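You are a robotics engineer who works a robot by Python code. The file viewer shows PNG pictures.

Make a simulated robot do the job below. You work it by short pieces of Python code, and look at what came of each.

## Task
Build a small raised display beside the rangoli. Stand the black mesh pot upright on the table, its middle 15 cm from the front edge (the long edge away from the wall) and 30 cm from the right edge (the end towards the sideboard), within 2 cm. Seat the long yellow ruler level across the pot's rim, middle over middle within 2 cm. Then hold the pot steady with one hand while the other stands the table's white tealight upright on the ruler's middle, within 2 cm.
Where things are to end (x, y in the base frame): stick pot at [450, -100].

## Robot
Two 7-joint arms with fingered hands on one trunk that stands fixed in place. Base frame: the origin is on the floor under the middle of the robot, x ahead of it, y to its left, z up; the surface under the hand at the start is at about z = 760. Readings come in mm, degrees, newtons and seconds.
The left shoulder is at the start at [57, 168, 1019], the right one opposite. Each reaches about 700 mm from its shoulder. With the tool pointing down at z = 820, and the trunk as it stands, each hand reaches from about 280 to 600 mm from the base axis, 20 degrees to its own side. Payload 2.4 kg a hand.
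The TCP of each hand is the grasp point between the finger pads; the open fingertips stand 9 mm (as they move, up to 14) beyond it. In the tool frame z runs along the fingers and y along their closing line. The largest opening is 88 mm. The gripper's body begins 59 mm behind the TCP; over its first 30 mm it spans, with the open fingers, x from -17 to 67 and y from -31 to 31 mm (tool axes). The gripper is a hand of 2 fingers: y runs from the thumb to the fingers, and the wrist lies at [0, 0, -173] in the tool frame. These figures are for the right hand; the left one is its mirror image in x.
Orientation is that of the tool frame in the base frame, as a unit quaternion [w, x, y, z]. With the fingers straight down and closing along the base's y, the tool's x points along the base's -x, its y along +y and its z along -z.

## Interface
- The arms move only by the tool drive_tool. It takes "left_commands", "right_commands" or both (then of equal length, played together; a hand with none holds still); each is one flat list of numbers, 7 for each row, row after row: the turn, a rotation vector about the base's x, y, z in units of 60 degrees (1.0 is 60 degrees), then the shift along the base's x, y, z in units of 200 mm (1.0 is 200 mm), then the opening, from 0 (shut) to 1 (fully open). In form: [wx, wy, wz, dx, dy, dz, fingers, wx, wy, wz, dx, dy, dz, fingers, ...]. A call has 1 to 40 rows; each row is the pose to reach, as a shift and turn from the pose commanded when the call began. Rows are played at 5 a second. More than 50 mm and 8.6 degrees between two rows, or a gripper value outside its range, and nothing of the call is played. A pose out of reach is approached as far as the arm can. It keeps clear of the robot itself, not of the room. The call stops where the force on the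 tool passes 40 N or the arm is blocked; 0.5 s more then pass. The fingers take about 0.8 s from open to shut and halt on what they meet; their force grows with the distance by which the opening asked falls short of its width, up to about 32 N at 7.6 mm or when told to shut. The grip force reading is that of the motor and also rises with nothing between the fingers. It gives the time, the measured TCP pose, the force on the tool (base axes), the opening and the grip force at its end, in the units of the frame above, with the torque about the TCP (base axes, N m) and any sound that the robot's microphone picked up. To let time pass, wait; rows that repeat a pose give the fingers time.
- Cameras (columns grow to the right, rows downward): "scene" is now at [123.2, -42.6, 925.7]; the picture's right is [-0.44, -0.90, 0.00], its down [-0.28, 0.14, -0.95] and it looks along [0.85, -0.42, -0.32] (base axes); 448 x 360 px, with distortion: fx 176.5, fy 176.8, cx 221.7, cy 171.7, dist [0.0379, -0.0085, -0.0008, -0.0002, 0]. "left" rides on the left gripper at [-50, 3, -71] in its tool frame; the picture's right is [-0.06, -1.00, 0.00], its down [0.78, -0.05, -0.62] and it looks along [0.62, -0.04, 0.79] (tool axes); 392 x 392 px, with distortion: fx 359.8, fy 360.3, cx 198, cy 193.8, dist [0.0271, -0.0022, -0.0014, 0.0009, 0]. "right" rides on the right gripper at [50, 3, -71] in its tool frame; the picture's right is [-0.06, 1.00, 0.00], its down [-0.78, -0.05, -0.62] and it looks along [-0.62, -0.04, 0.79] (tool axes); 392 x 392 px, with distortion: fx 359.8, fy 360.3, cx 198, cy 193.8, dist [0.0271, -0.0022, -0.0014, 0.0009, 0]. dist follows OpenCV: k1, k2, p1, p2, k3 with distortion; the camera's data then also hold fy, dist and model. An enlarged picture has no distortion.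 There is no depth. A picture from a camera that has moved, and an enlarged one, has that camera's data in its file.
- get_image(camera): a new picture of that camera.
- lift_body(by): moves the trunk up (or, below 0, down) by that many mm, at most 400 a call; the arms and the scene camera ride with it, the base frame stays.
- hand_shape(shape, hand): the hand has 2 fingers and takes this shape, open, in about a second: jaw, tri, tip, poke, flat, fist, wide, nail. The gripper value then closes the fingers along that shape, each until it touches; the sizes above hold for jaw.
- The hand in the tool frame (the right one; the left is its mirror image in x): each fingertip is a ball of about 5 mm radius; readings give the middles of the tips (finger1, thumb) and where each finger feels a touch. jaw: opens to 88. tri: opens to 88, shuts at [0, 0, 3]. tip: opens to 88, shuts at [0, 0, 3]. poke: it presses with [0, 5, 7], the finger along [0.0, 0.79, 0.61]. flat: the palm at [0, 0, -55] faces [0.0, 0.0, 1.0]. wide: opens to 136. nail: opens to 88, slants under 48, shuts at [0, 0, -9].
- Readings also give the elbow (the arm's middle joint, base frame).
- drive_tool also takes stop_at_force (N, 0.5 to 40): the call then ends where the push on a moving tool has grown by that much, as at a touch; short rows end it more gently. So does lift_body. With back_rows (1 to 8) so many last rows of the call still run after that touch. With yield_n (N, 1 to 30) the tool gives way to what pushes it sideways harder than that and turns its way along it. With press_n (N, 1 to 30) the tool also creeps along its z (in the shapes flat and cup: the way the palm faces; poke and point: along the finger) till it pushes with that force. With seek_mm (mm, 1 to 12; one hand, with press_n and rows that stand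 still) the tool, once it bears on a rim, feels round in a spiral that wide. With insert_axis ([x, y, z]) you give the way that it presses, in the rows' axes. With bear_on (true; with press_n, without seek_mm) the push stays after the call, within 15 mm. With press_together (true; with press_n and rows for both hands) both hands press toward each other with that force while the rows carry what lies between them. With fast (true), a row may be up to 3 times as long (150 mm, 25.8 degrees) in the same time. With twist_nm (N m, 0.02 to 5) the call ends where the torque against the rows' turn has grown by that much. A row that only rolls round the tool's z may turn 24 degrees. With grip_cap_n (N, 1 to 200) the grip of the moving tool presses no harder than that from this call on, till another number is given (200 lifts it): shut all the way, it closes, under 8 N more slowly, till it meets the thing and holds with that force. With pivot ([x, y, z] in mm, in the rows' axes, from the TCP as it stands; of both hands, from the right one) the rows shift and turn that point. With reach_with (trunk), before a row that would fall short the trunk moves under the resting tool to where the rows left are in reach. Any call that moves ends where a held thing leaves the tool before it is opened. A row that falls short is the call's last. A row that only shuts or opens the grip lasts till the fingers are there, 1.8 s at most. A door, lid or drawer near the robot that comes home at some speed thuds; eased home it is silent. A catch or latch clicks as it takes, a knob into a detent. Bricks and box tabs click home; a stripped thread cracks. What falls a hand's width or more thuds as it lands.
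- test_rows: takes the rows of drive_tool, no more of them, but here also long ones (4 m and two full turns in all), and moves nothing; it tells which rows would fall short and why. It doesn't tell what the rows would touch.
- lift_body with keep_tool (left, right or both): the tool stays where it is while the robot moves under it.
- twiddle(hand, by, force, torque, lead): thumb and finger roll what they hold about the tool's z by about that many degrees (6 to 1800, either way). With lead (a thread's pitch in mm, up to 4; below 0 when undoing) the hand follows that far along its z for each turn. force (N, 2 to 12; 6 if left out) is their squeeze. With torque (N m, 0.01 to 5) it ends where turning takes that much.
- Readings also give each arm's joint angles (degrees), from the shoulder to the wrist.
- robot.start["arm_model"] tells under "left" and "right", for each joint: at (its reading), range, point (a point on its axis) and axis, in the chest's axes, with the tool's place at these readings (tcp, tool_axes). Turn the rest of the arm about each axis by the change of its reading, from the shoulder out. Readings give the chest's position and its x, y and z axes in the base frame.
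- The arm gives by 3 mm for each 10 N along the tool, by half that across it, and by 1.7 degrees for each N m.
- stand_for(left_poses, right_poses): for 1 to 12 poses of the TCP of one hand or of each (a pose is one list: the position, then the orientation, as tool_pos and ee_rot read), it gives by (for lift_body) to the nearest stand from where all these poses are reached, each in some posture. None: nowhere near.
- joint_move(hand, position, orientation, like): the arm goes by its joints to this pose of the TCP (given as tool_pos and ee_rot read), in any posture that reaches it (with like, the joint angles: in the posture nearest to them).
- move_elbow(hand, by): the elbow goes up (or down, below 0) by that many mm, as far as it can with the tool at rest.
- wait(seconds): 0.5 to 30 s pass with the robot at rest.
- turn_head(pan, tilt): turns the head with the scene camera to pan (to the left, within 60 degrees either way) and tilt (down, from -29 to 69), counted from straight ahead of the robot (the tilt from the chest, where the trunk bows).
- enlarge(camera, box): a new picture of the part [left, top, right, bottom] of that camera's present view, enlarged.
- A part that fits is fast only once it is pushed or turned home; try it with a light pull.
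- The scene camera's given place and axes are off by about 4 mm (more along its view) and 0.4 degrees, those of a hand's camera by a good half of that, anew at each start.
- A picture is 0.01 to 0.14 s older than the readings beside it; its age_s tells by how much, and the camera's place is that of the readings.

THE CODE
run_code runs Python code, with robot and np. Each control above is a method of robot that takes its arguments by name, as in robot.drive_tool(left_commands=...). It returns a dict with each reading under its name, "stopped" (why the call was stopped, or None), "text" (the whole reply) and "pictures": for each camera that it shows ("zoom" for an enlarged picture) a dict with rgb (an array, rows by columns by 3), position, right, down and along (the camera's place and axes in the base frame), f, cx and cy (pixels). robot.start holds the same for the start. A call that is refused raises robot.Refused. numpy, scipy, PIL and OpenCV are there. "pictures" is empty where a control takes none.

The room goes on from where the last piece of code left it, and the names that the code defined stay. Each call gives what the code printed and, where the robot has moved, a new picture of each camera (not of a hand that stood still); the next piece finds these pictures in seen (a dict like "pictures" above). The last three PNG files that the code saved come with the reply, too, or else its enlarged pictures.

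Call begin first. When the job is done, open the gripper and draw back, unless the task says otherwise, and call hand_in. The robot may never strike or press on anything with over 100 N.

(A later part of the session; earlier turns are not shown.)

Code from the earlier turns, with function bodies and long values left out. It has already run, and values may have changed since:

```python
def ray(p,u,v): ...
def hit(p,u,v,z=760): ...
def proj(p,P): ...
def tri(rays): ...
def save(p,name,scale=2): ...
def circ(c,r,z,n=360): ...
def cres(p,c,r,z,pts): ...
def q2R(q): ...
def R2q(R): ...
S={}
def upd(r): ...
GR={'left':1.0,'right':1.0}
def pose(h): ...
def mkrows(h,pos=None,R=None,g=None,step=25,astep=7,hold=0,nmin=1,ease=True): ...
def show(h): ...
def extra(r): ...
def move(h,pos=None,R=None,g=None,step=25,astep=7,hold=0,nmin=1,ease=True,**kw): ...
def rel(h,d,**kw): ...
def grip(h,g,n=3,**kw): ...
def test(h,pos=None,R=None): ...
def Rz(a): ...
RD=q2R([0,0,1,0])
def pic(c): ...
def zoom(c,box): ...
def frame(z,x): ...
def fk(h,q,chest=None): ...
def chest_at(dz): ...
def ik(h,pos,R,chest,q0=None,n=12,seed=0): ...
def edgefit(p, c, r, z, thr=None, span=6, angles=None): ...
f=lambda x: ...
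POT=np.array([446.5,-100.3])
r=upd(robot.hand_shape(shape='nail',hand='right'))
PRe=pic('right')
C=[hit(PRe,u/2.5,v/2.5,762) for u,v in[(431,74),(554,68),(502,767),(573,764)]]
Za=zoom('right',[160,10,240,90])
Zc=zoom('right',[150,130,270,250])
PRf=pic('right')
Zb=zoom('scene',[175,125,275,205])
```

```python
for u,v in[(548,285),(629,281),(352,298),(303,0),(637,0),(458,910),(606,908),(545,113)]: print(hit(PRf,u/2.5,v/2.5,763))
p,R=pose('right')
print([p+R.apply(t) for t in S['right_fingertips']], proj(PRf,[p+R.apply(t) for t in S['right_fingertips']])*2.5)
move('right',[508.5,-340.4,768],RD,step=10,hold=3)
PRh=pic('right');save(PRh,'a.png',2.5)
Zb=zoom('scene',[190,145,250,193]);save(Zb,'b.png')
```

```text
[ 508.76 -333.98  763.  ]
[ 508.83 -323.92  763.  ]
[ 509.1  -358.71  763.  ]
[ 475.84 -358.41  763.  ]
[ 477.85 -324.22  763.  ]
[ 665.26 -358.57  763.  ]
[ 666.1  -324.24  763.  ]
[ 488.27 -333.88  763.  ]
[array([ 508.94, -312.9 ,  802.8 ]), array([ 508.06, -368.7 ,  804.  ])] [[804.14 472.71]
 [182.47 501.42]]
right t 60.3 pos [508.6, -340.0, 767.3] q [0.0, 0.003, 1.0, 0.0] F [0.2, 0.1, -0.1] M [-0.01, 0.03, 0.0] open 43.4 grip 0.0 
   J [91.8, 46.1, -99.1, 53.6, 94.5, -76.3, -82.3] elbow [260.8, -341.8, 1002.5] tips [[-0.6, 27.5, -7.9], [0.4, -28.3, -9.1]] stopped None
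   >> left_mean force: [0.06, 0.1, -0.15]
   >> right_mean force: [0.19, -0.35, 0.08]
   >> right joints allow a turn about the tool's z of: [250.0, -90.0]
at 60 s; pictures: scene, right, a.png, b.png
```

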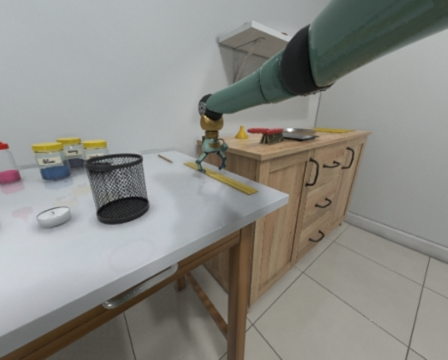

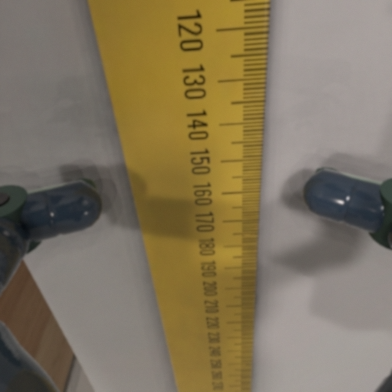

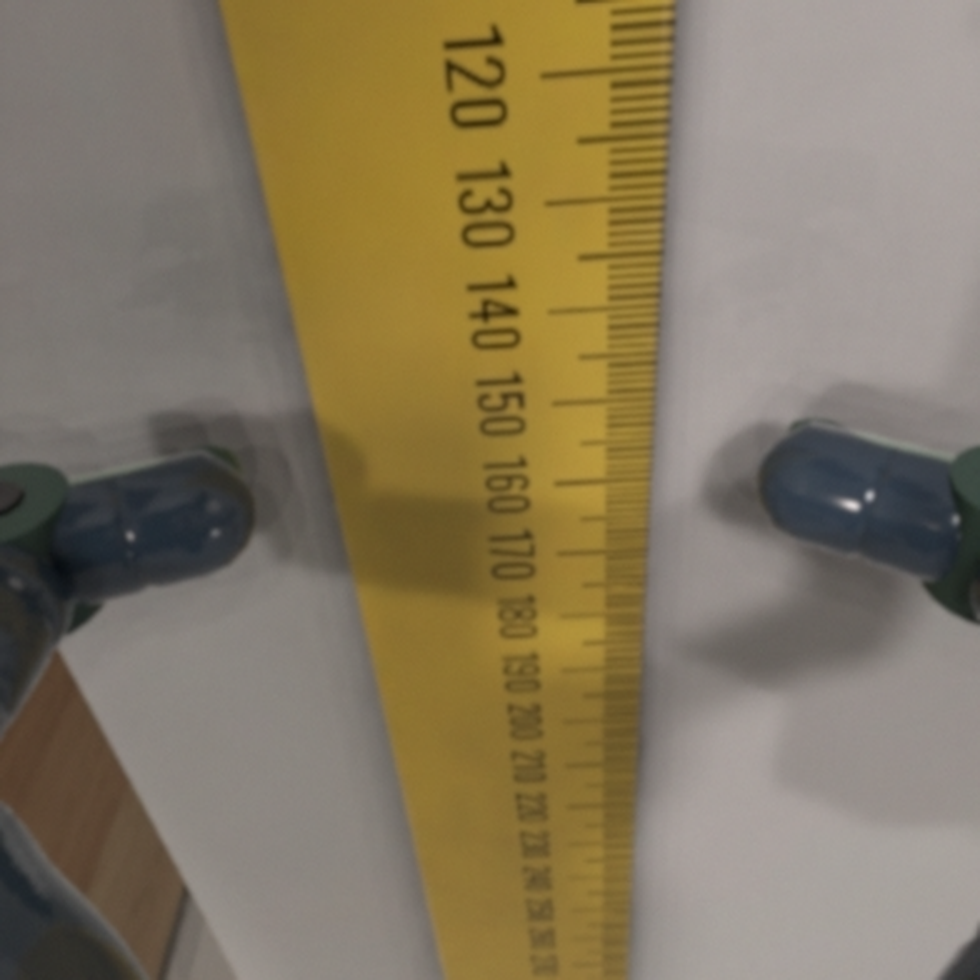

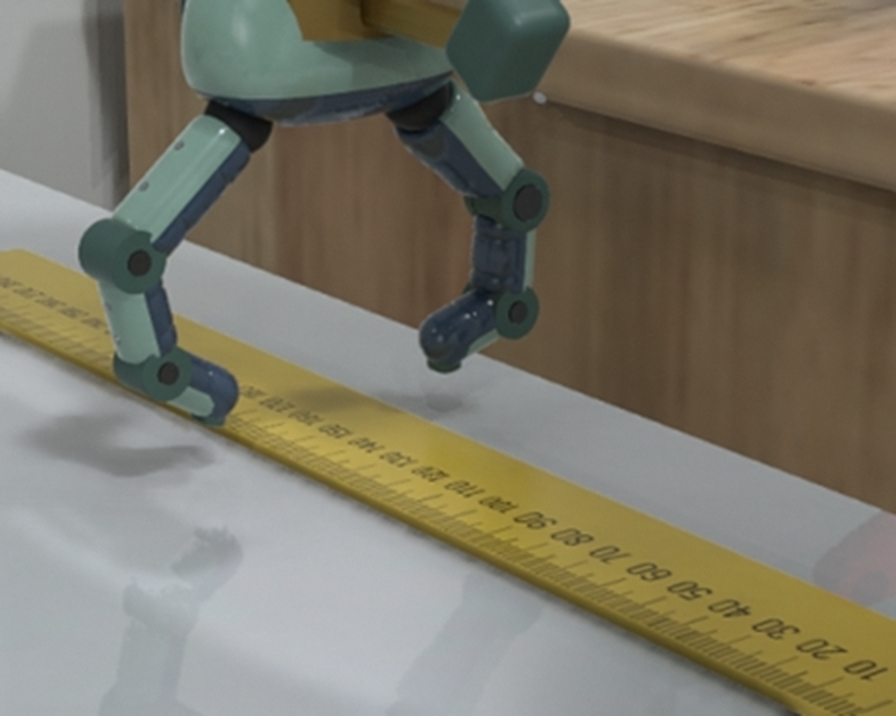

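```python
rel('right',[0.2,-1.0,-13],step=2,ease=False,stop_at_force=2.0)
r=upd(robot.drive_tool(right_commands=[0,0,0,0,0,0,0.5]*3,press_n=3));show('right');extra(r)
ZT=S['right_tool_pos'][2]
Zb=zoom('scene',[190,145,250,193]);save(Zb,'b.png')
```

```text
right t 62.5 pos [509.1, -340.6, 756.5] q [0.0, 0.003, 1.0, 0.0] F [-0.7, -0.2, 0.5] M [0.07, 0.03, 0.02] open 42.8 grip 0.0 
   J [90.2, 45.3, -98.7, 51.9, 94.5, -75.1, -83.2] elbow [263.0, -339.0, 993.9] tips [[0.0, 27.4, -9.0], [0.4, -28.3, -9.1]] stopped stopped in row 7 (right hand): the force on the tool changed by as much as was asked; the commanded pose now lies on the row's line, as far along as the tool got
   >> right_touch: [[-0.2, 24.8, -3.0], -]
   >> right joints allow a turn about the tool's z of: [250.0, -80.0]
   >> stopped in row 7 (right hand): the force on the tool changed by as much as was asked; the commanded pose now lies on the row's line, as far along as the tool got
right t 63.5 pos [509.5, -341.0, 756.5] q [0.0, 0.003, 1.0, 0.001] F [-1.4, 0.2, 2.5] M [0.06, 0.0, 0.03] open 43.0 grip 0.1 
   J [90.1, 45.0, -98.6, 51.2, 94.6, -75.1, -83.7] elbow [261.3, -339.9, 994.3] tips [[0.0, 27.4, -9.0], [0.4, -28.3, -9.1]] stopped None
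   >> left_mean force: [-0.15, 0.42, -0.01]
   >> right_mean force: [-0.62, -0.17, 2.1]
   >> right_touch: [[0.6, 24.6, -2.3], -]
   >> right joints allow a turn about the tool's z of: [250.0, -80.0]
at 63 s; pictures: scene, right, b.png
```

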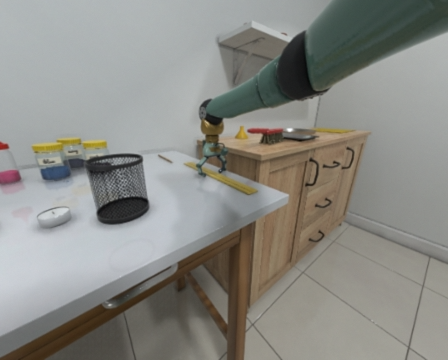

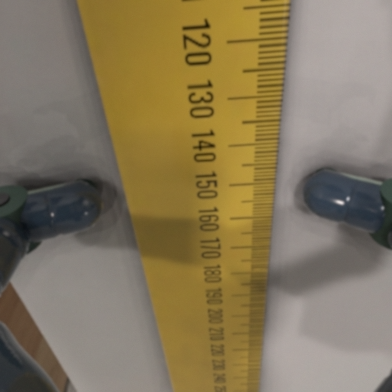

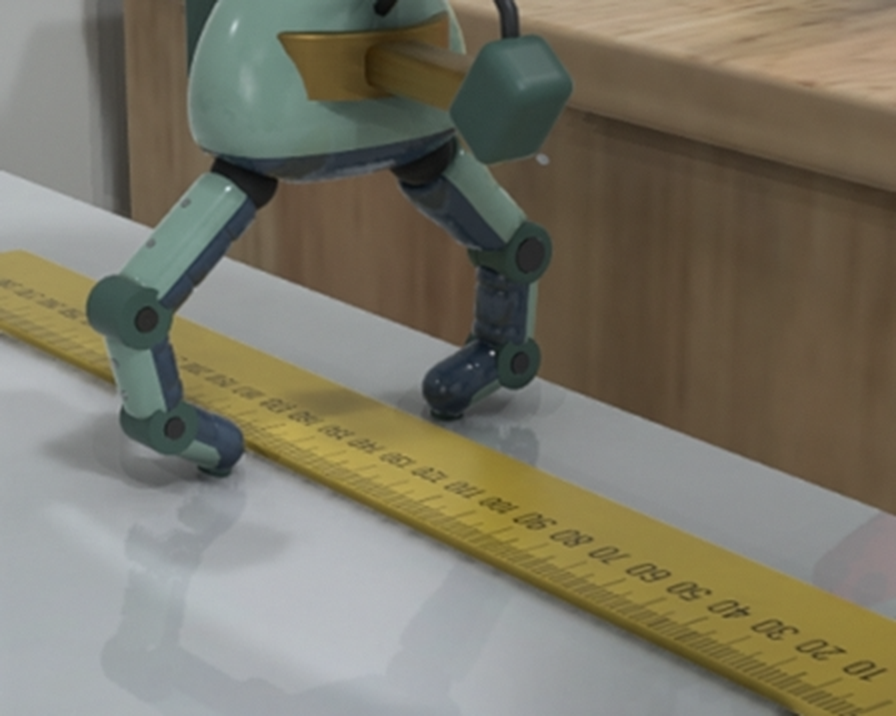

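```python
grip('right',0.0,n=6,grip_cap_n=5,press_n=3)
Zb=zoom('scene',[190,145,250,193]);save(Zb,'b.png')
```

```text
right t 65.2 pos [509.7, -341.3, 756.8] q [0.0, 0.004, 1.0, -0.001] F [0.1, 0.9, 2.2] M [0.01, 0.01, -0.03] open 29.7 grip 5.0 
   J [90.0, 44.9, -98.6, 51.2, 94.5, -75.1, -83.5] elbow [261.3, -339.9, 994.3] tips [[-0.6, 19.1, -8.4], [-0.4, -21.6, -9.1]] stopped None
   >> left_mean force: [0.06, -0.09, -0.14]
   >> right_mean force: [0.15, 0.34, 2.79]
   >> right_touch: [[1.1, 16.3, -6.2], [0.5, -18.0, -5.6]]
   >> right joints allow a turn about the tool's z of: [250.0, -80.0]
at 65 s; pictures: scene, right, b.png
```

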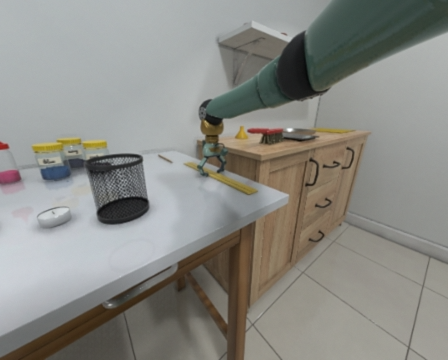

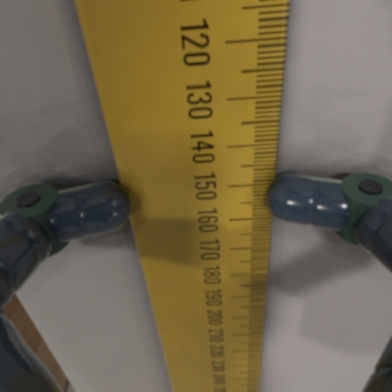

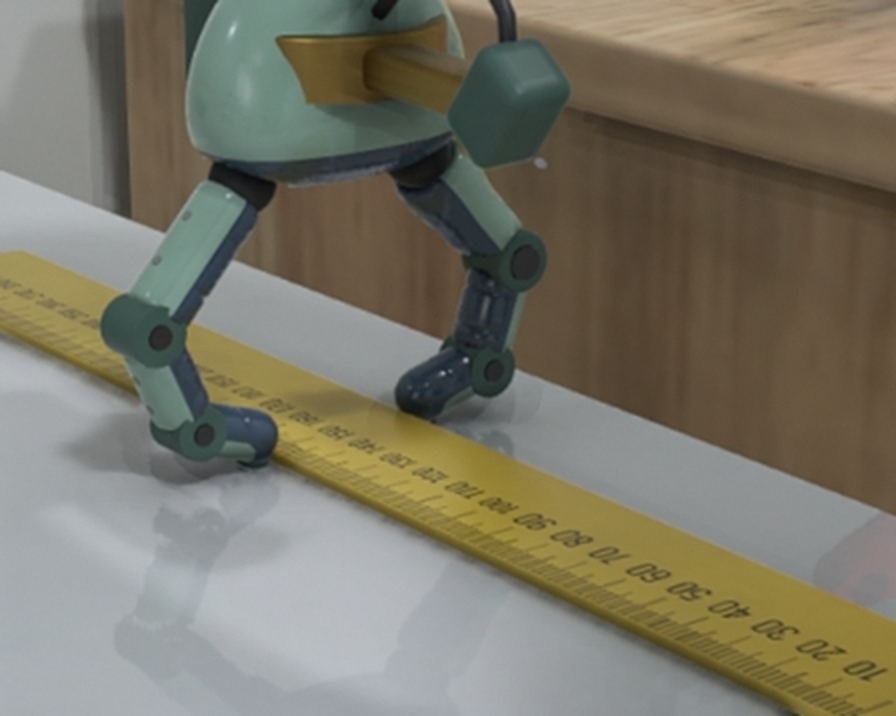

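```python
PRgr=seen['right']
rel('right',[0,0,18],step=6,hold=3)
Zb=zoom('scene',[175,130,275,210]);save(Zb,'b.png')
```

```text
right t 66.9 pos [511.2, -340.4, 773.6] q [0.0, 0.002, 1.0, 0.0] F [0.1, -0.6, -1.0] M [0.01, -0.01, -0.02] open 27.8 grip 4.8 
   J [92.1, 46.1, -98.1, 53.5, 94.0, -77.3, -82.4] elbow [261.6, -340.5, 1001.6] tips [[0.0, 17.6, -10.1], [0.4, -20.1, -8.6]] stopped None
   >> left_mean force: [0.27, -0.04, -0.12]
   >> right_mean force: [-0.02, -0.1, -0.02]
   >> right_touch: [[-0.2, 15.9, -3.9], [-0.3, -18.1, -3.8]]
   >> right joints allow a turn about the tool's z of: [250.0, -90.0]
at 67 s; pictures: scene, right, b.png
```

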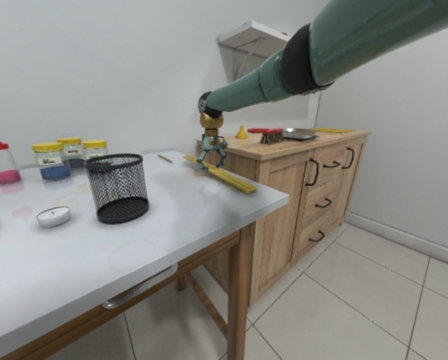

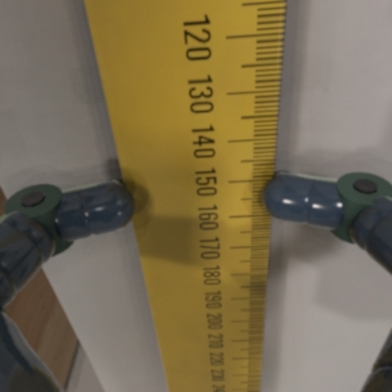

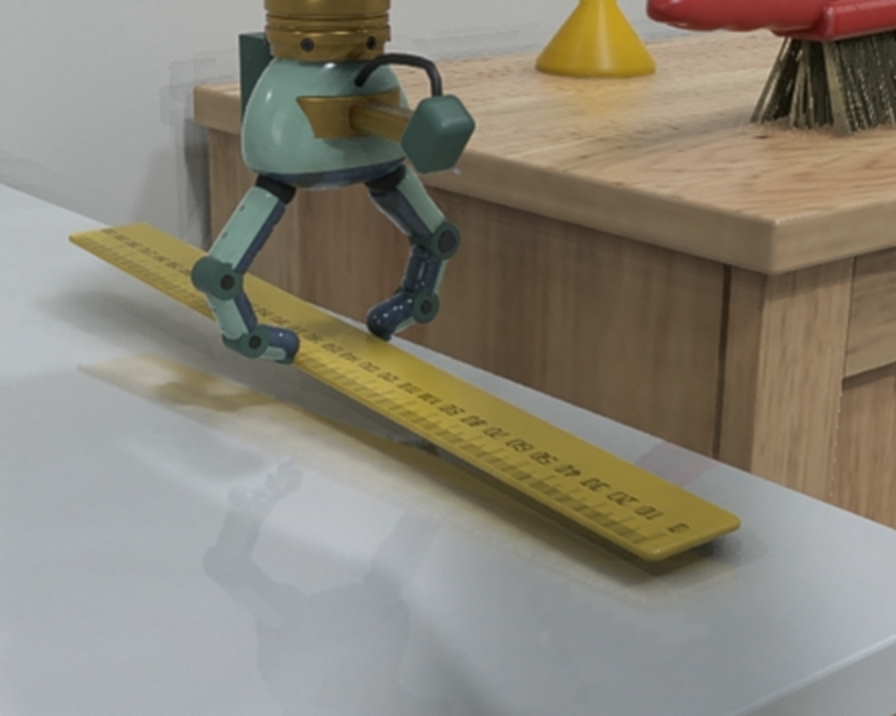

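```python
PRl1=seen['right'];Zb1=Zb
def hitx(p,u,v,ax,val):
    o,d=ray(p,u,v);return o+d*(val-o[ax])/d[ax]
print(hitx(Zb,650/2,556/2,1,-324),hitx(Zb,68/2,237/2,1,-324))
r=upd(robot.wait(seconds=3));show('right');extra(r)
Zb=zoom('scene',[175,130,275,210]);save(Zb,'b.png')
PRl2=pic('right')
Zc=zoom('right',[100,130,320,260]);save(Zc,'c.png')
```

```text
[ 359.29 -324.    768.5 ] [ 675.38 -324.    789.55]
right t 69.9 pos [511.2, -340.4, 773.6] q [0.0, 0.002, 1.0, 0.0] F [-0.8, 0.4, -0.6] M [0.02, 0.01, -0.01] open 0.2 grip 4.7 
   J [92.1, 46.1, -98.1, 53.5, 94.0, -77.3, -82.4] elbow [261.6, -340.5, 1001.6] tips [[-0.1, 2.8, -7.9], [1.2, -5.2, -9.1]] stopped None
   >> left_mean force: [0.01, -0.18, -0.03]
   >> right_mean force: [-0.07, 0.02, 0.06]
at 70 s; pictures: scene, right, b.png, c.png
```

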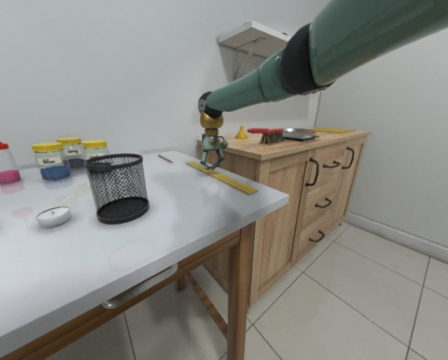

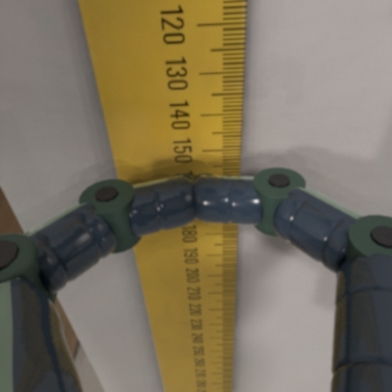

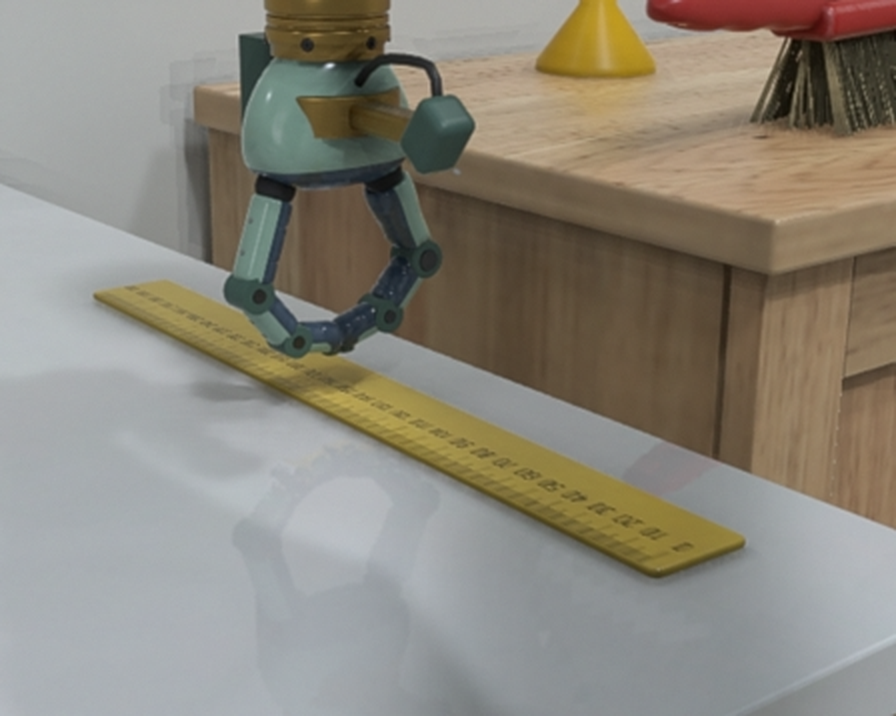

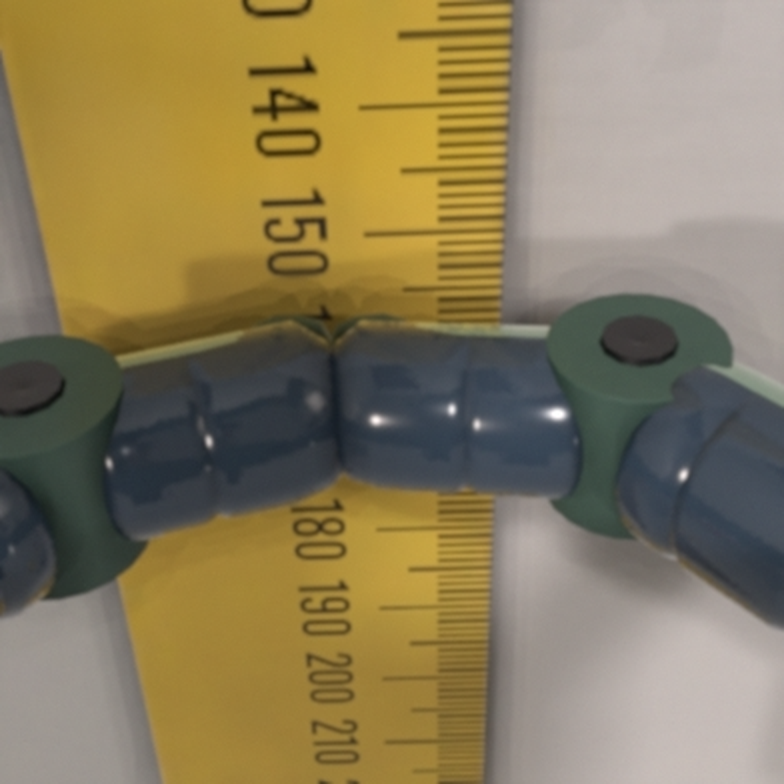

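```python
rel('right',[0,0,35],step=12)
r=upd(robot.hand_shape(shape='jaw',hand='right'));GR['right']=1.0
move('right',[509,-343,790],RD,g=0.52,step=12,hold=4,grip_cap_n=200)
PRf=pic('right');save(PRf,'a.png',2.5)
Zb=zoom('scene',[185,135,255,191]);save(Zb,'b.png')
```

```text
right t 70.6 pos [510.8, -340.6, 773.6] q [0.0, 0.003, 1.0, 0.0] F [0.8, 0.9, -0.3] M [0.02, 0.02, -0.01] open 0.2 grip 5.0 
   J [92.0, 46.2, -98.0, 53.7, 93.9, -77.4, -82.3] elbow [261.6, -340.5, 1001.6] tips [[-0.1, 2.8, -7.9], [1.2, -5.2, -9.1]] stopped stopped in row 2 (right hand): the held thing left the tool; the commanded pose is now the measured one
   >> right joints allow a turn about the tool's z of: [250.0, -90.0]
   >> stopped in row 2 (right hand): the held thing left the tool; the commanded pose is now the measured one
right t 73.2 pos [505.9, -343.5, 790.1] q [0.0, 0.002, 1.0, 0.0] F [0.3, 0.2, -0.3] M [-0.02, 0.03, 0.02] open 43.8 grip 0.0 
   J [93.9, 47.8, -97.4, 55.8, 93.6, -79.5, -81.8] elbow [254.1, -351.2, 1011.6] tips [[-0.4, 27.1, 3.5], [-0.1, -27.4, 3.3]] stopped None
   >> left_mean force: [0.1, 0.07, 0.03]
   >> right_mean force: [0.08, -0.15, 0.14]
   >> right joints allow a turn about the tool's z of: [250.0, -90.0]
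at 73 s; pictures: scene, right, a.png, b.png
```

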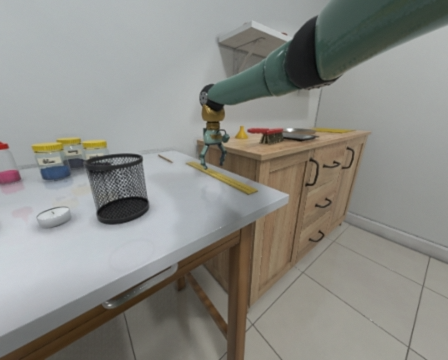

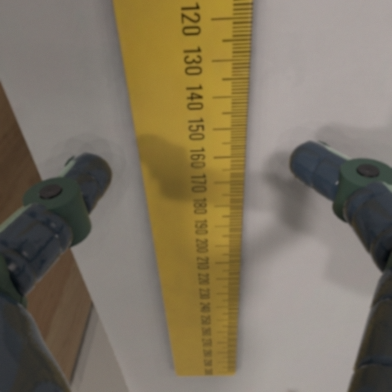

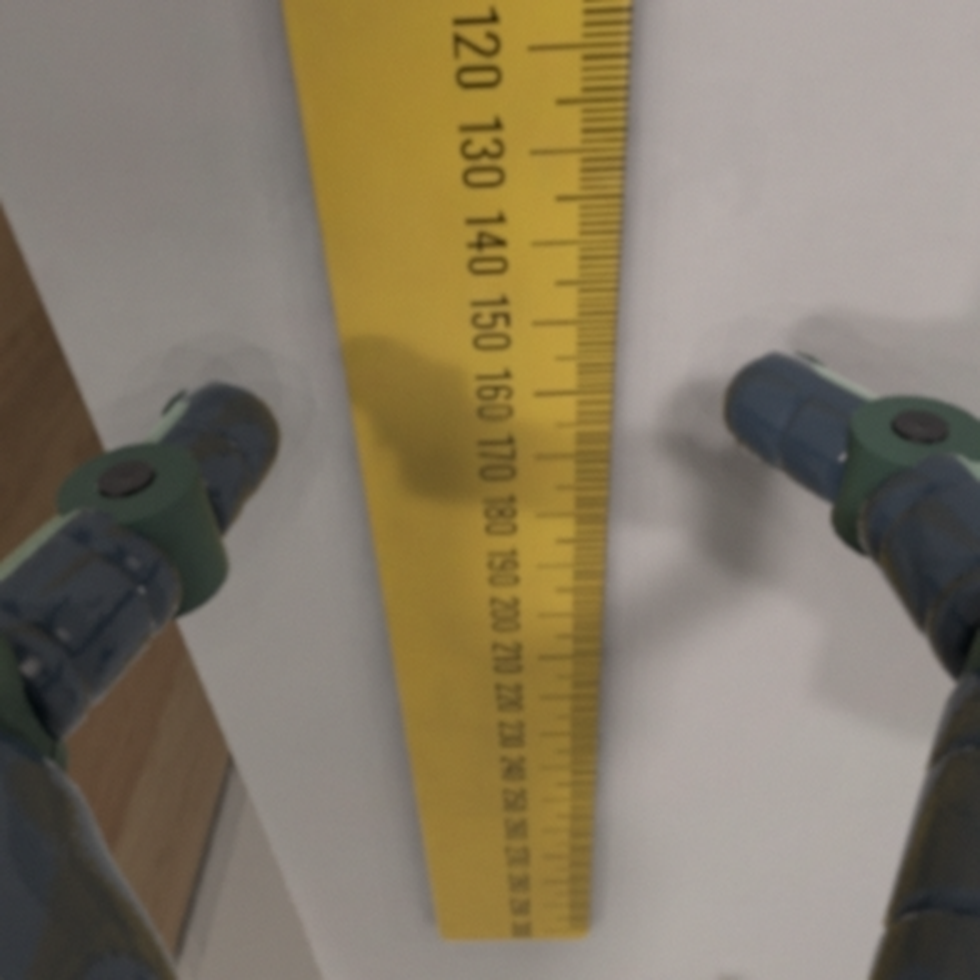

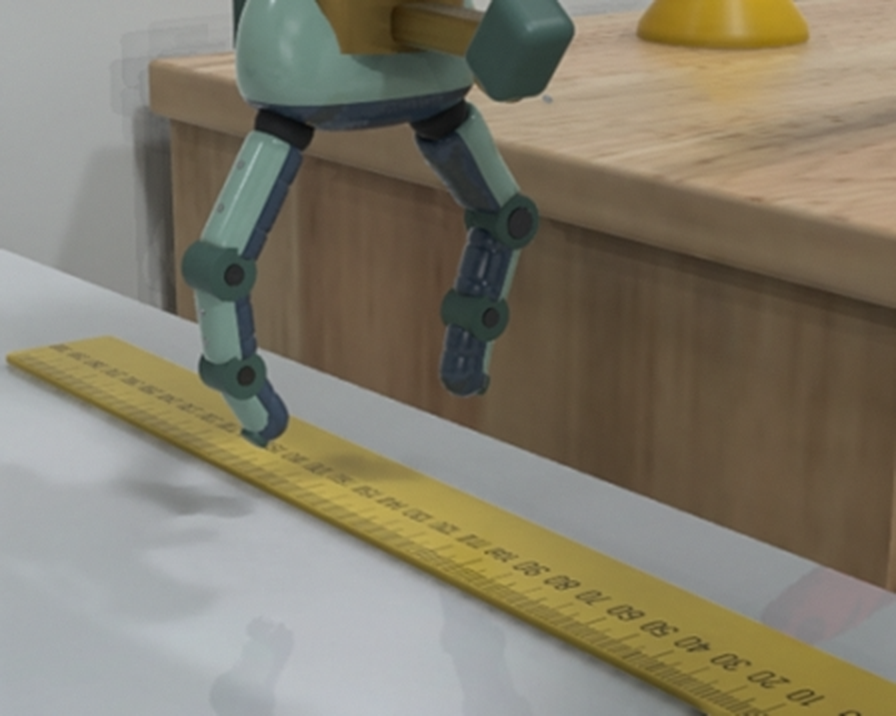

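```python
H=[hit(PRf,u/2.5,v/2.5,763) for u,v in[(540,323),(617,320),(341,336),(283,0),(632,0),(441,938),(590,935)]]
print(np.array(H))
mid=(H[1]+H[2])/2
ca=(H[3]+H[4])/2;cb=(H[5]+H[6])/2
yaw=np.degrees(np.arctan2(cb[1]-ca[1],cb[0]-ca[0]));print(mid,yaw)
RR=Rz(yaw)*RD
move('right',[mid[0],mid[1],773],RR,step=8,hold=3)
p=pose('right')[0]
r=move('right',[mid[0],mid[1],763],step=2,ease=False,stop_at_force=2.0)
r=upd(robot.drive_tool(right_commands=[0,0,0,0,0,0,0.52]*4,press_n=4));show('right');extra(r)
Zb=zoom('scene',[190,145,250,193]);save(Zb,'b.png')
```

```text
[[ 509.7  -338.66  763.  ]
 [ 509.94 -329.21  763.  ]
 [ 509.85 -363.45  763.  ]
 [ 472.84 -362.64  763.  ]
 [ 475.15 -328.4   763.  ]
 [ 666.56 -367.38  763.  ]
 [ 667.28 -333.04  763.  ]]
[ 509.9  -346.33  763.  ] -1.3932685309747073
right t 75.2 pos [512.3, -345.0, 773.1] q [-0.002, 0.013, 1.0, 0.0] F [0.0, -0.2, -1.1] M [0.01, 0.01, 0.04] open 45.6 grip 0.0 
   J [91.3, 45.2, -96.9, 50.5, 93.8, -77.9, -83.4] elbow [263.0, -341.2, 998.6] tips [[-0.7, 28.5, 4.5], [-0.1, -27.4, 3.3]] stopped None
   >> left_mean force: [0.08, 0.05, -0.06]
   >> right_mean force: [0.31, 0.13, -0.05]
   >> right joints allow a turn about the tool's z of: [250.0, -80.0]
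right t 76.5 pos [510.4, -345.9, 770.2] q [-0.002, 0.013, 1.0, 0.001] F [-0.1, -0.6, 0.5] M [-0.03, 0.02, -0.01] open 45.5 grip 0.0 
   J [90.9, 45.3, -96.8, 50.5, 93.7, -77.5, -83.5] elbow [259.8, -341.2, 997.7] tips [[-0.7, 28.5, 4.5], [-0.1, -27.4, 3.3]] stopped stopped in row 4 (right hand): the force on the tool changed by as much as was asked; the commanded pose now lies on the row's line, as far along as the tool got
   >> right_touch: [[-1.1, 28.6, 9.2], -]
   >> right joints allow a turn about the tool's z of: [250.0, -80.0]
   >> stopped in row 4 (right hand): the force on the tool changed by as much as was asked; the commanded pose now lies on the row's line, as far along as the tool got
right t 77.4 pos [510.2, -346.1, 769.7] q [-0.001, 0.012, 1.0, 0.003] F [-1.2, 0.1, 3.4] M [0.13, 0.01, 0.03] open 45.5 grip 0.1 
   J [90.7, 45.2, -96.6, 50.2, 93.9, -77.4, -83.8] elbow [259.8, -341.2, 997.7] tips [[0.2, 27.7, 3.2], [-0.1, -27.4, 3.3]] stopped None
   >> left_mean force: [-0.26, -0.11, 0.07]
   >> right_mean force: [0.4, 0.11, 2.31]
   >> right_touch: [[0.1, 30.1, 9.5], -]
   >> right joints allow a turn about the tool's z of: [250.0, -80.0]
at 77 s; pictures: scene, right, b.png
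```

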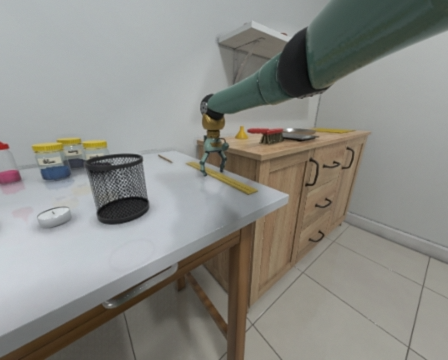

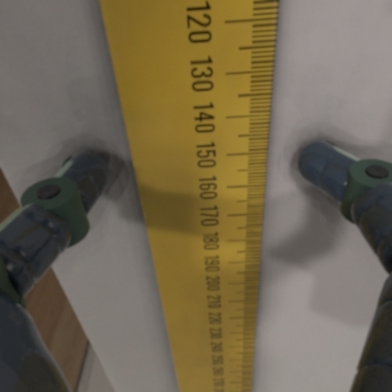

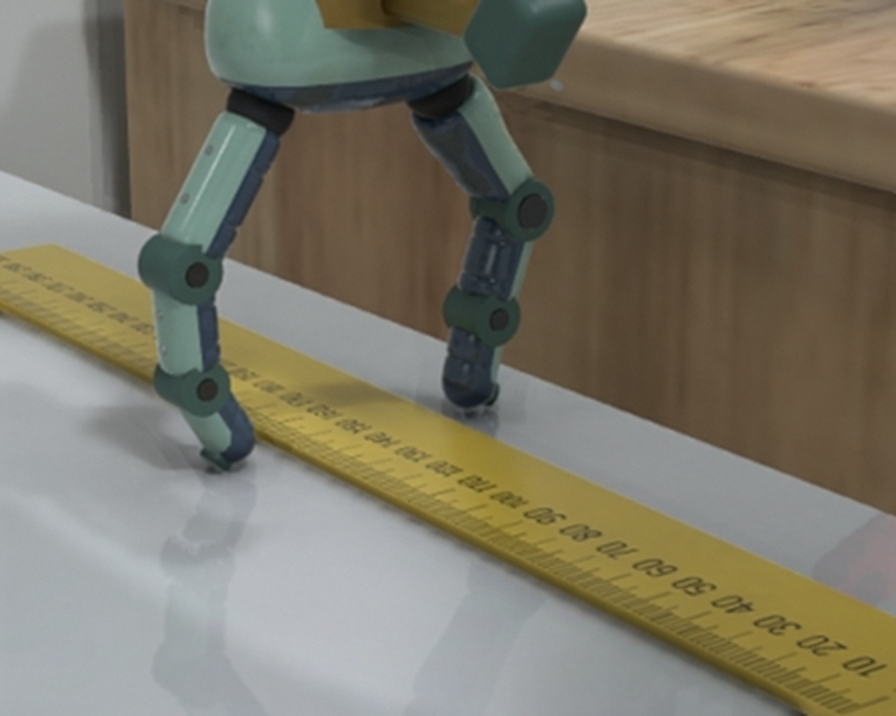

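```python
r=upd(robot.drive_tool(right_commands=[1.3/60,0,0,0,0,0,0.52]*4,press_n=4));show('right');extra(r)
grip('right',0.0,n=6,grip_cap_n=4,press_n=5)
Zb=zoom('scene',[190,145,250,193]);save(Zb,'b.png')
Zc=zoom('right',[90,100,320,230]);save(Zc,'c.png')
```

```text
right t 78.4 pos [512.2, -346.1, 768.7] q [0.001, 0.012, 1.0, 0.01] F [0.2, 0.4, 4.1] M [-0.11, 0.0, 0.02] open 46.3 grip 0.1 
   J [90.4, 45.5, -96.0, 50.0, 94.5, -77.2, -84.4] elbow [262.7, -343.3, 996.9] tips [[0.4, 28.4, 4.5], [0.0, -28.9, 3.7]] stopped None
   >> left_mean force: [0.05, 0.05, -0.16]
   >> right_mean force: [0.03, 0.5, 3.97]
   >> right_touch: [[1.0, 29.1, 10.6], [-0.5, -31.6, 8.2]]
   >> right joints allow a turn about the tool's z of: [260.0, -80.0]
right t 80.1 pos [511.4, -345.6, 769.7] q [0.001, 0.012, 1.0, 0.011] F [0.1, -0.3, 4.2] M [-0.02, 0.02, 0.03] open 27.6 grip 3.7 
   J [90.4, 45.4, -95.9, 49.7, 94.7, -77.4, -84.7] elbow [266.8, -343.5, 994.8] tips [[-0.5, 12.9, 2.7], [0.1, -24.2, 2.7]] stopped None
   >> left_mean force: [0.17, -0.19, 0.19]
   >> right_mean force: [-0.16, -1.07, 5.0]
   >> right_touch: [[1.6, 12.7, 7.6], [-0.1, -21.5, 6.2]]
   >> right joints allow a turn about the tool's z of: [260.0, -80.0]
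at 80 s; pictures: scene, right, b.png, c.png
```

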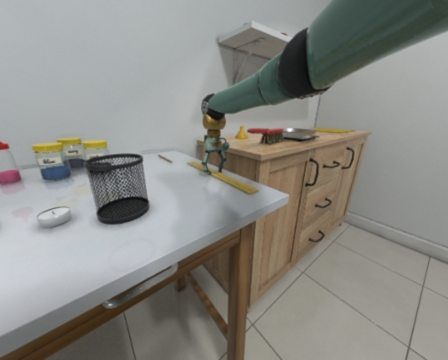

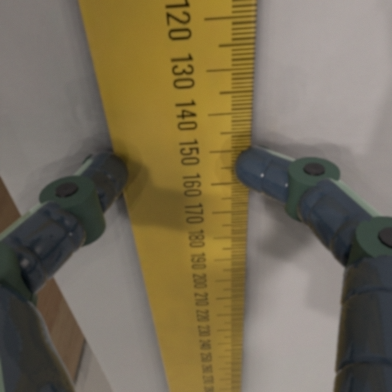

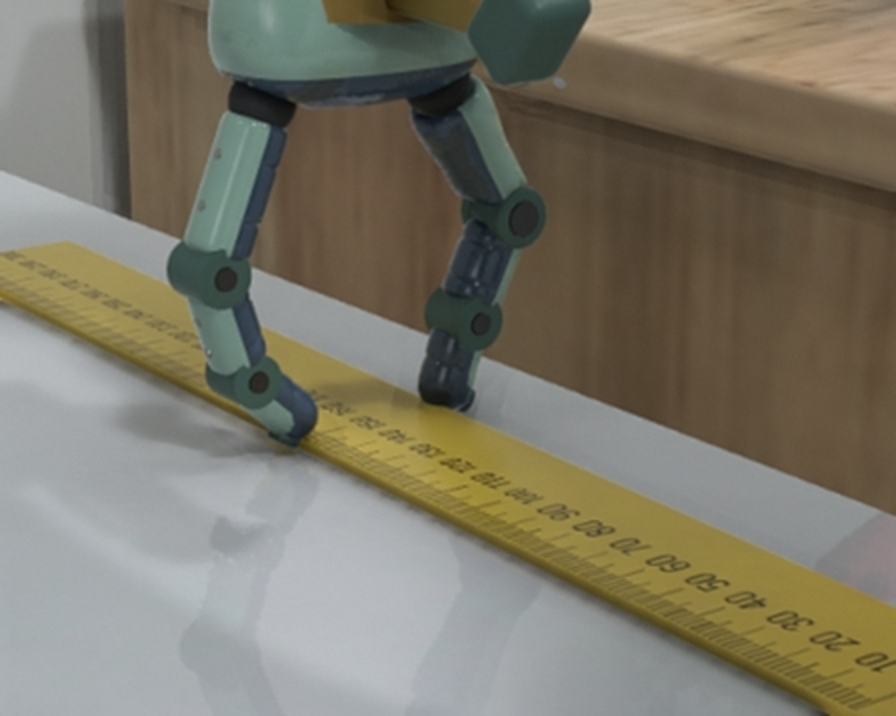

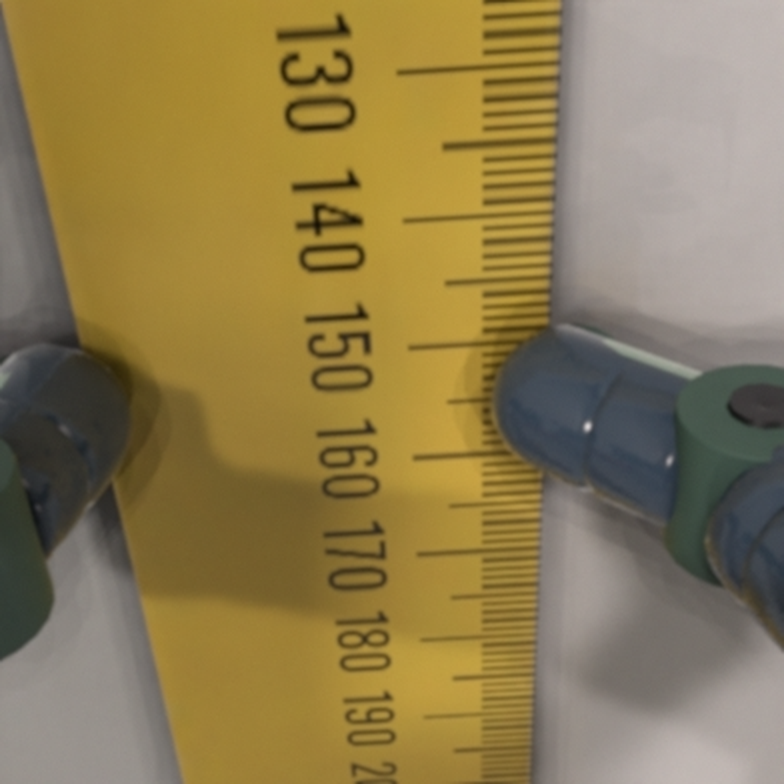

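```python
rel('right',[0,0,6.5],step=3,hold=2,ease=False)
Zb=zoom('scene',[175,130,275,210]);save(Zb,'a.png')
for i in range(3):
    r=upd(robot.wait(seconds=3));show('right');extra(r)
Zb=zoom('scene',[175,130,275,210]);save(Zb,'b.png')
```

```text
right t 81.4 pos [512.3, -347.9, 774.0] q [0.0, 0.012, 1.0, 0.011] F [-0.9, -0.2, -0.3] M [0.01, 0.01, -0.01] open 23.7 grip 3.7 
   J [90.9, 45.9, -95.7, 50.4, 94.5, -78.1, -84.4] elbow [260.2, -344.2, 998.8] tips [[0.2, 11.3, 2.8], [-0.2, -20.6, 3.3]] stopped None
   >> left_mean force: [-0.16, 0.06, 0.23]
   >> right_mean force: [0.18, 0.03, -0.1]
   >> right_touch: [[0.3, 9.8, 7.9], [-1.2, -22.8, 9.2]]
   >> right joints allow a turn about the tool's z of: [250.0, -80.0]
right t 84.4 pos [512.3, -348.0, 773.9] q [0.0, 0.012, 1.0, 0.011] F [0.2, 0.5, -0.2] M [0.01, -0.02, -0.02] open 23.7 grip 3.5 
   J [90.9, 45.9, -95.7, 50.4, 94.5, -78.1, -84.5] elbow [260.2, -344.2, 998.8] tips [[0.2, 11.3, 2.8], [-0.2, -20.6, 3.3]] stopped None
   >> left_mean force: [-0.04, -0.18, 0.1]
   >> right_mean force: [-0.14, 0.06, -0.24]
   >> right_touch: [[-0.5, 10.3, 8.2], [-0.6, -22.6, 8.5]]
right t 87.4 pos [512.2, -348.0, 773.9] q [0.0, 0.012, 1.0, 0.011] F [-0.7, 0.1, -0.6] M [0.02, -0.02, -0.01] open 23.7 grip 4.4 
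   J [90.9, 45.9, -95.7, 50.4, 94.5, -78.1, -84.5] elbow [260.2, -344.2, 998.8] tips [[0.2, 11.3, 2.8], [-0.2, -20.6, 3.3]] stopped None
   >> left_mean force: [0.01, -0.05, -0.1]
   >> right_mean force: [-0.01, -0.04, -0.32]
   >> right_touch: [[0.1, 10.0, 8.2], [-0.6, -23.7, 8.9]]
right t 90.4 pos [512.2, -348.0, 773.9] q [0.0, 0.012, 1.0, 0.011] F [1.0, 0.5, 0.6] M [0.0, -0.01, -0.01] open 23.7 grip 3.7 
   J [90.9, 45.9, -95.7, 50.4, 94.5, -78.1, -84.5] elbow [260.2, -344.2, 998.8] tips [[0.2, 11.3, 2.8], [-0.2, -20.6, 3.3]] stopped None
   >> left_mean force: [-0.07, -0.09, -0.05]
   >> right_mean force: [0.11, -0.03, -0.33]
   >> right_touch: [[-0.1, 10.5, 8.3], [-0.5, -23.1, 9.2]]
at 90 s; pictures: scene, right, a.png, b.png
```

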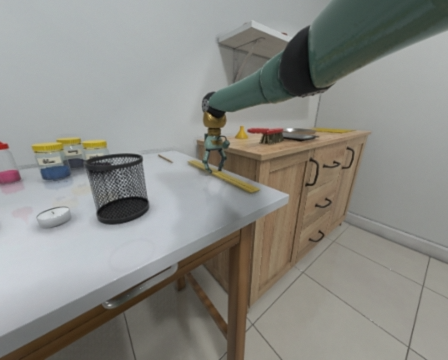

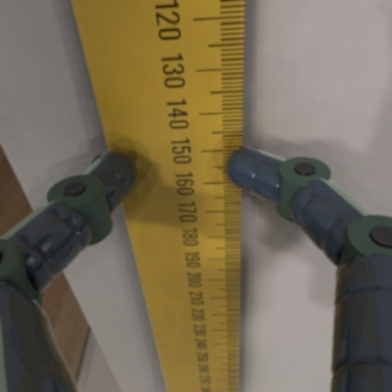

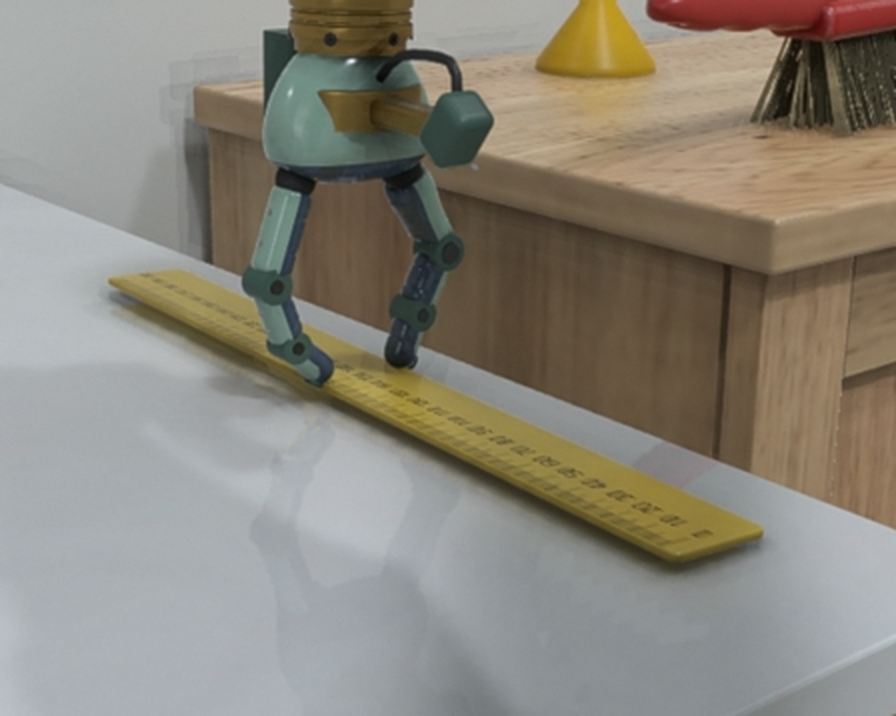

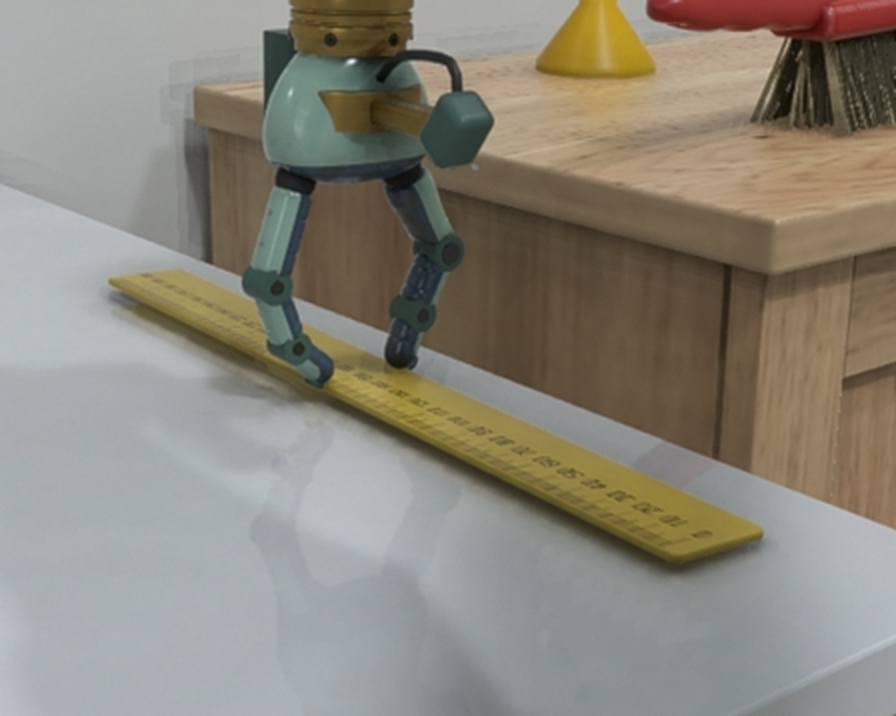

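```python
r=rel('right',[0,0,8],step=3,hold=2)
if not S['stopped'] and S['right_opening']>20:
    r=move('right',[452,-215,782],step=12,hold=3)
r=upd(robot.wait(seconds=2));show('right');extra(r)
upd(robot.turn_head(pan=-25,tilt=14))
Zb=zoom('scene',[140,120,340,280]);save(Zb,'b.png')
```

```text
right t 92.0 pos [511.0, -346.4, 780.9] q [0.0, 0.012, 1.0, 0.011] F [0.4, 0.3, 0.3] M [-0.04, -0.03, 0.02] open 23.7 grip 3.6 
   J [91.8, 46.3, -95.5, 51.4, 94.2, -79.0, -83.8] elbow [260.0, -343.0, 1000.0] tips [[0.2, 11.3, 2.8], [-0.2, -20.6, 3.3]] stopped None
   >> left_mean force: [-0.17, -0.23, -0.02]
   >> right_mean force: [-0.3, 0.27, -0.55]
   >> right_touch: [[0.3, 10.3, 8.3], [-1.0, -22.8, 8.5]]
   >> right joints allow a turn about the tool's z of: [250.0, -80.0]
right t 96.0 pos [451.0, -217.0, 782.4] q [0.0, 0.012, 1.0, 0.011] F [-0.3, 0.2, 0.0] M [-0.02, 0.0, 0.01] open 23.4 grip 4.2 
   J [93.1, 51.1, -97.1, 91.7, 87.4, -78.1, -47.7] elbow [243.0, -362.7, 1005.0] tips [[0.2, 11.3, 2.8], [-0.2, -20.6, 3.3]] stopped None
   >> left_mean force: [0.04, -0.09, -0.2]
   >> right_mean force: [-0.07, 0.17, -0.36]
   >> right_touch: [[-0.5, 9.9, 8.3], [-0.4, -22.2, 9.5]]
   >> right joints allow a turn about the tool's z of: [220.0, -120.0]
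right t 98.0 pos [450.7, -217.4, 782.4] q [0.0, 0.012, 1.0, 0.011] F [-0.2, 0.5, 0.3] M [0.0, 0.02, 0.0] open 23.4 grip 4.3 
   J [93.1, 51.2, -97.1, 91.8, 87.4, -78.1, -47.7] elbow [243.0, -362.7, 1005.0] tips [[0.2, 11.3, 2.8], [-0.2, -20.6, 3.3]] stopped None
   >> left_mean force: [-0.03, 0.04, 0.05]
   >> right_mean force: [0.05, 0.14, -0.2]
   >> right_touch: [[0.0, 9.9, 7.6], [-0.9, -22.6, 8.9]]
at 99 s; pictures: scene, right, b.png
```

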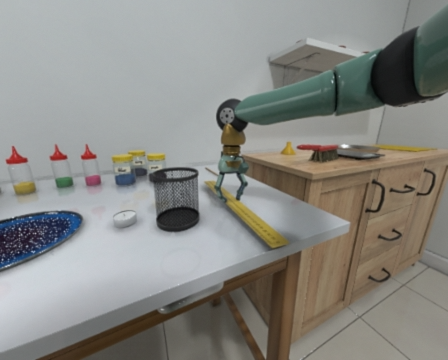

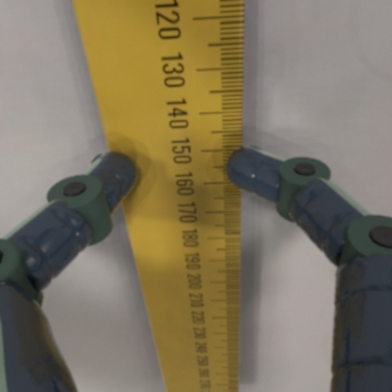

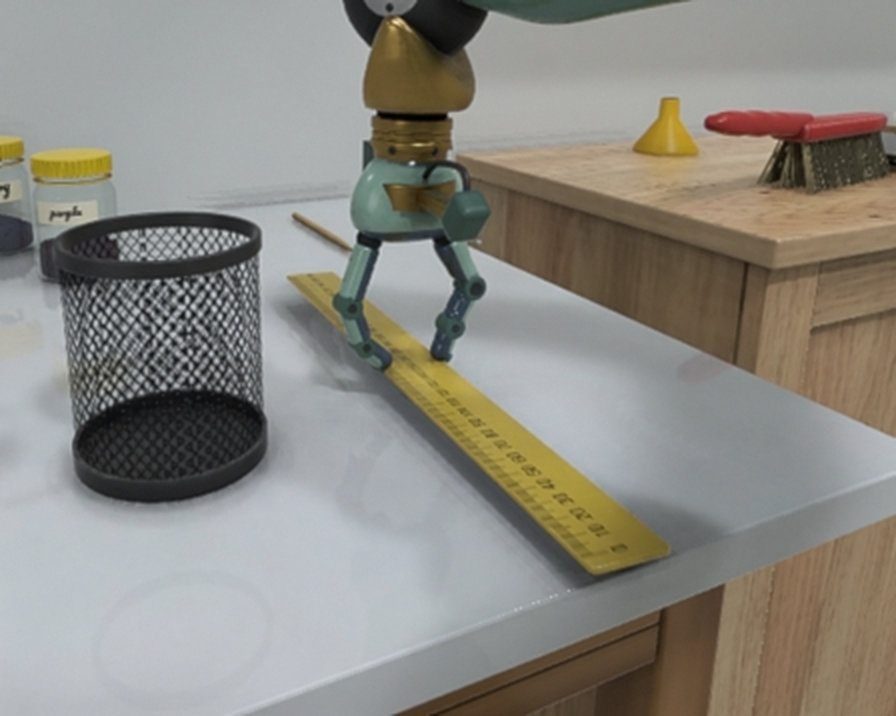

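```python
Pq=seen['right'];p,R=pose('right')
zt=p[2]-7.5
a=hit(Pq,243,149,zt);b=hit(Pq,107,156,zt)
off=(a+b)/2-p;print(a,b,off)
print('ends',hitx(Zb,593/2,572/2,1,a[1]+3.8),hitx(Zb,288/2,277/2,1,a[1]-3.8))
off=np.array([np.clip(off[0],-4,2),np.clip(off[1],-9,-4)])
r=move('right',[450,-195,884],step=9,hold=1)
if not S['stopped'] and S['right_opening']>20:
    r=move('right',[POT[0]-off[0],POT[1]-off[1],882],step=9,hold=3)
Zb=zoom('scene',[100,100,300,260]);save(Zb,'b.png')
```

```text
[ 450.98 -205.45  774.9 ] [ 449.49 -241.15  774.9 ] [-0.47 -5.9  -7.5 ]
ends [ 296.45 -201.65  771.17] [ 612.82 -209.25  780.66]
right t 102.2 pos [451.4, -193.3, 885.2] q [0.0, 0.012, 1.0, 0.011] F [-0.2, -0.2, -1.1] M [0.01, 0.02, 0.05] open 23.4 grip 3.8 
   J [103.1, 49.2, -91.4, 94.3, 94.4, -91.1, -43.5] elbow [251.2, -358.8, 1050.0] tips [[0.2, 11.3, 2.8], [-0.2, -20.6, 3.3]] stopped None
   >> right_touch: [[-0.4, 10.3, 8.6], [-0.8, -23.1, 9.4]]
   >> right joints allow a turn about the tool's z of: [210.0, -120.0]
right t 105.7 pos [446.7, -93.4, 882.0] q [0.0, 0.012, 1.0, 0.011] F [0.5, 0.0, 0.4] M [-0.02, 0.03, -0.01] open 23.4 grip 4.4 
   J [101.5, 34.7, -89.9, 94.0, 93.6, -90.6, -29.2] elbow [293.2, -295.7, 1046.4] tips [[0.2, 11.3, 2.8], [-0.2, -20.6, 3.3]] stopped None
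   >> left_mean force: [-0.28, 0.44, -0.01]
   >> right_mean force: [0.05, 0.05, -0.75]
   >> right_touch: [[0.9, 10.0, 7.1], [-0.8, -23.6, 8.9]]
   >> right joints allow a turn about the tool's z of: [200.0, -140.0]
at 106 s; pictures: scene, right, b.png
```

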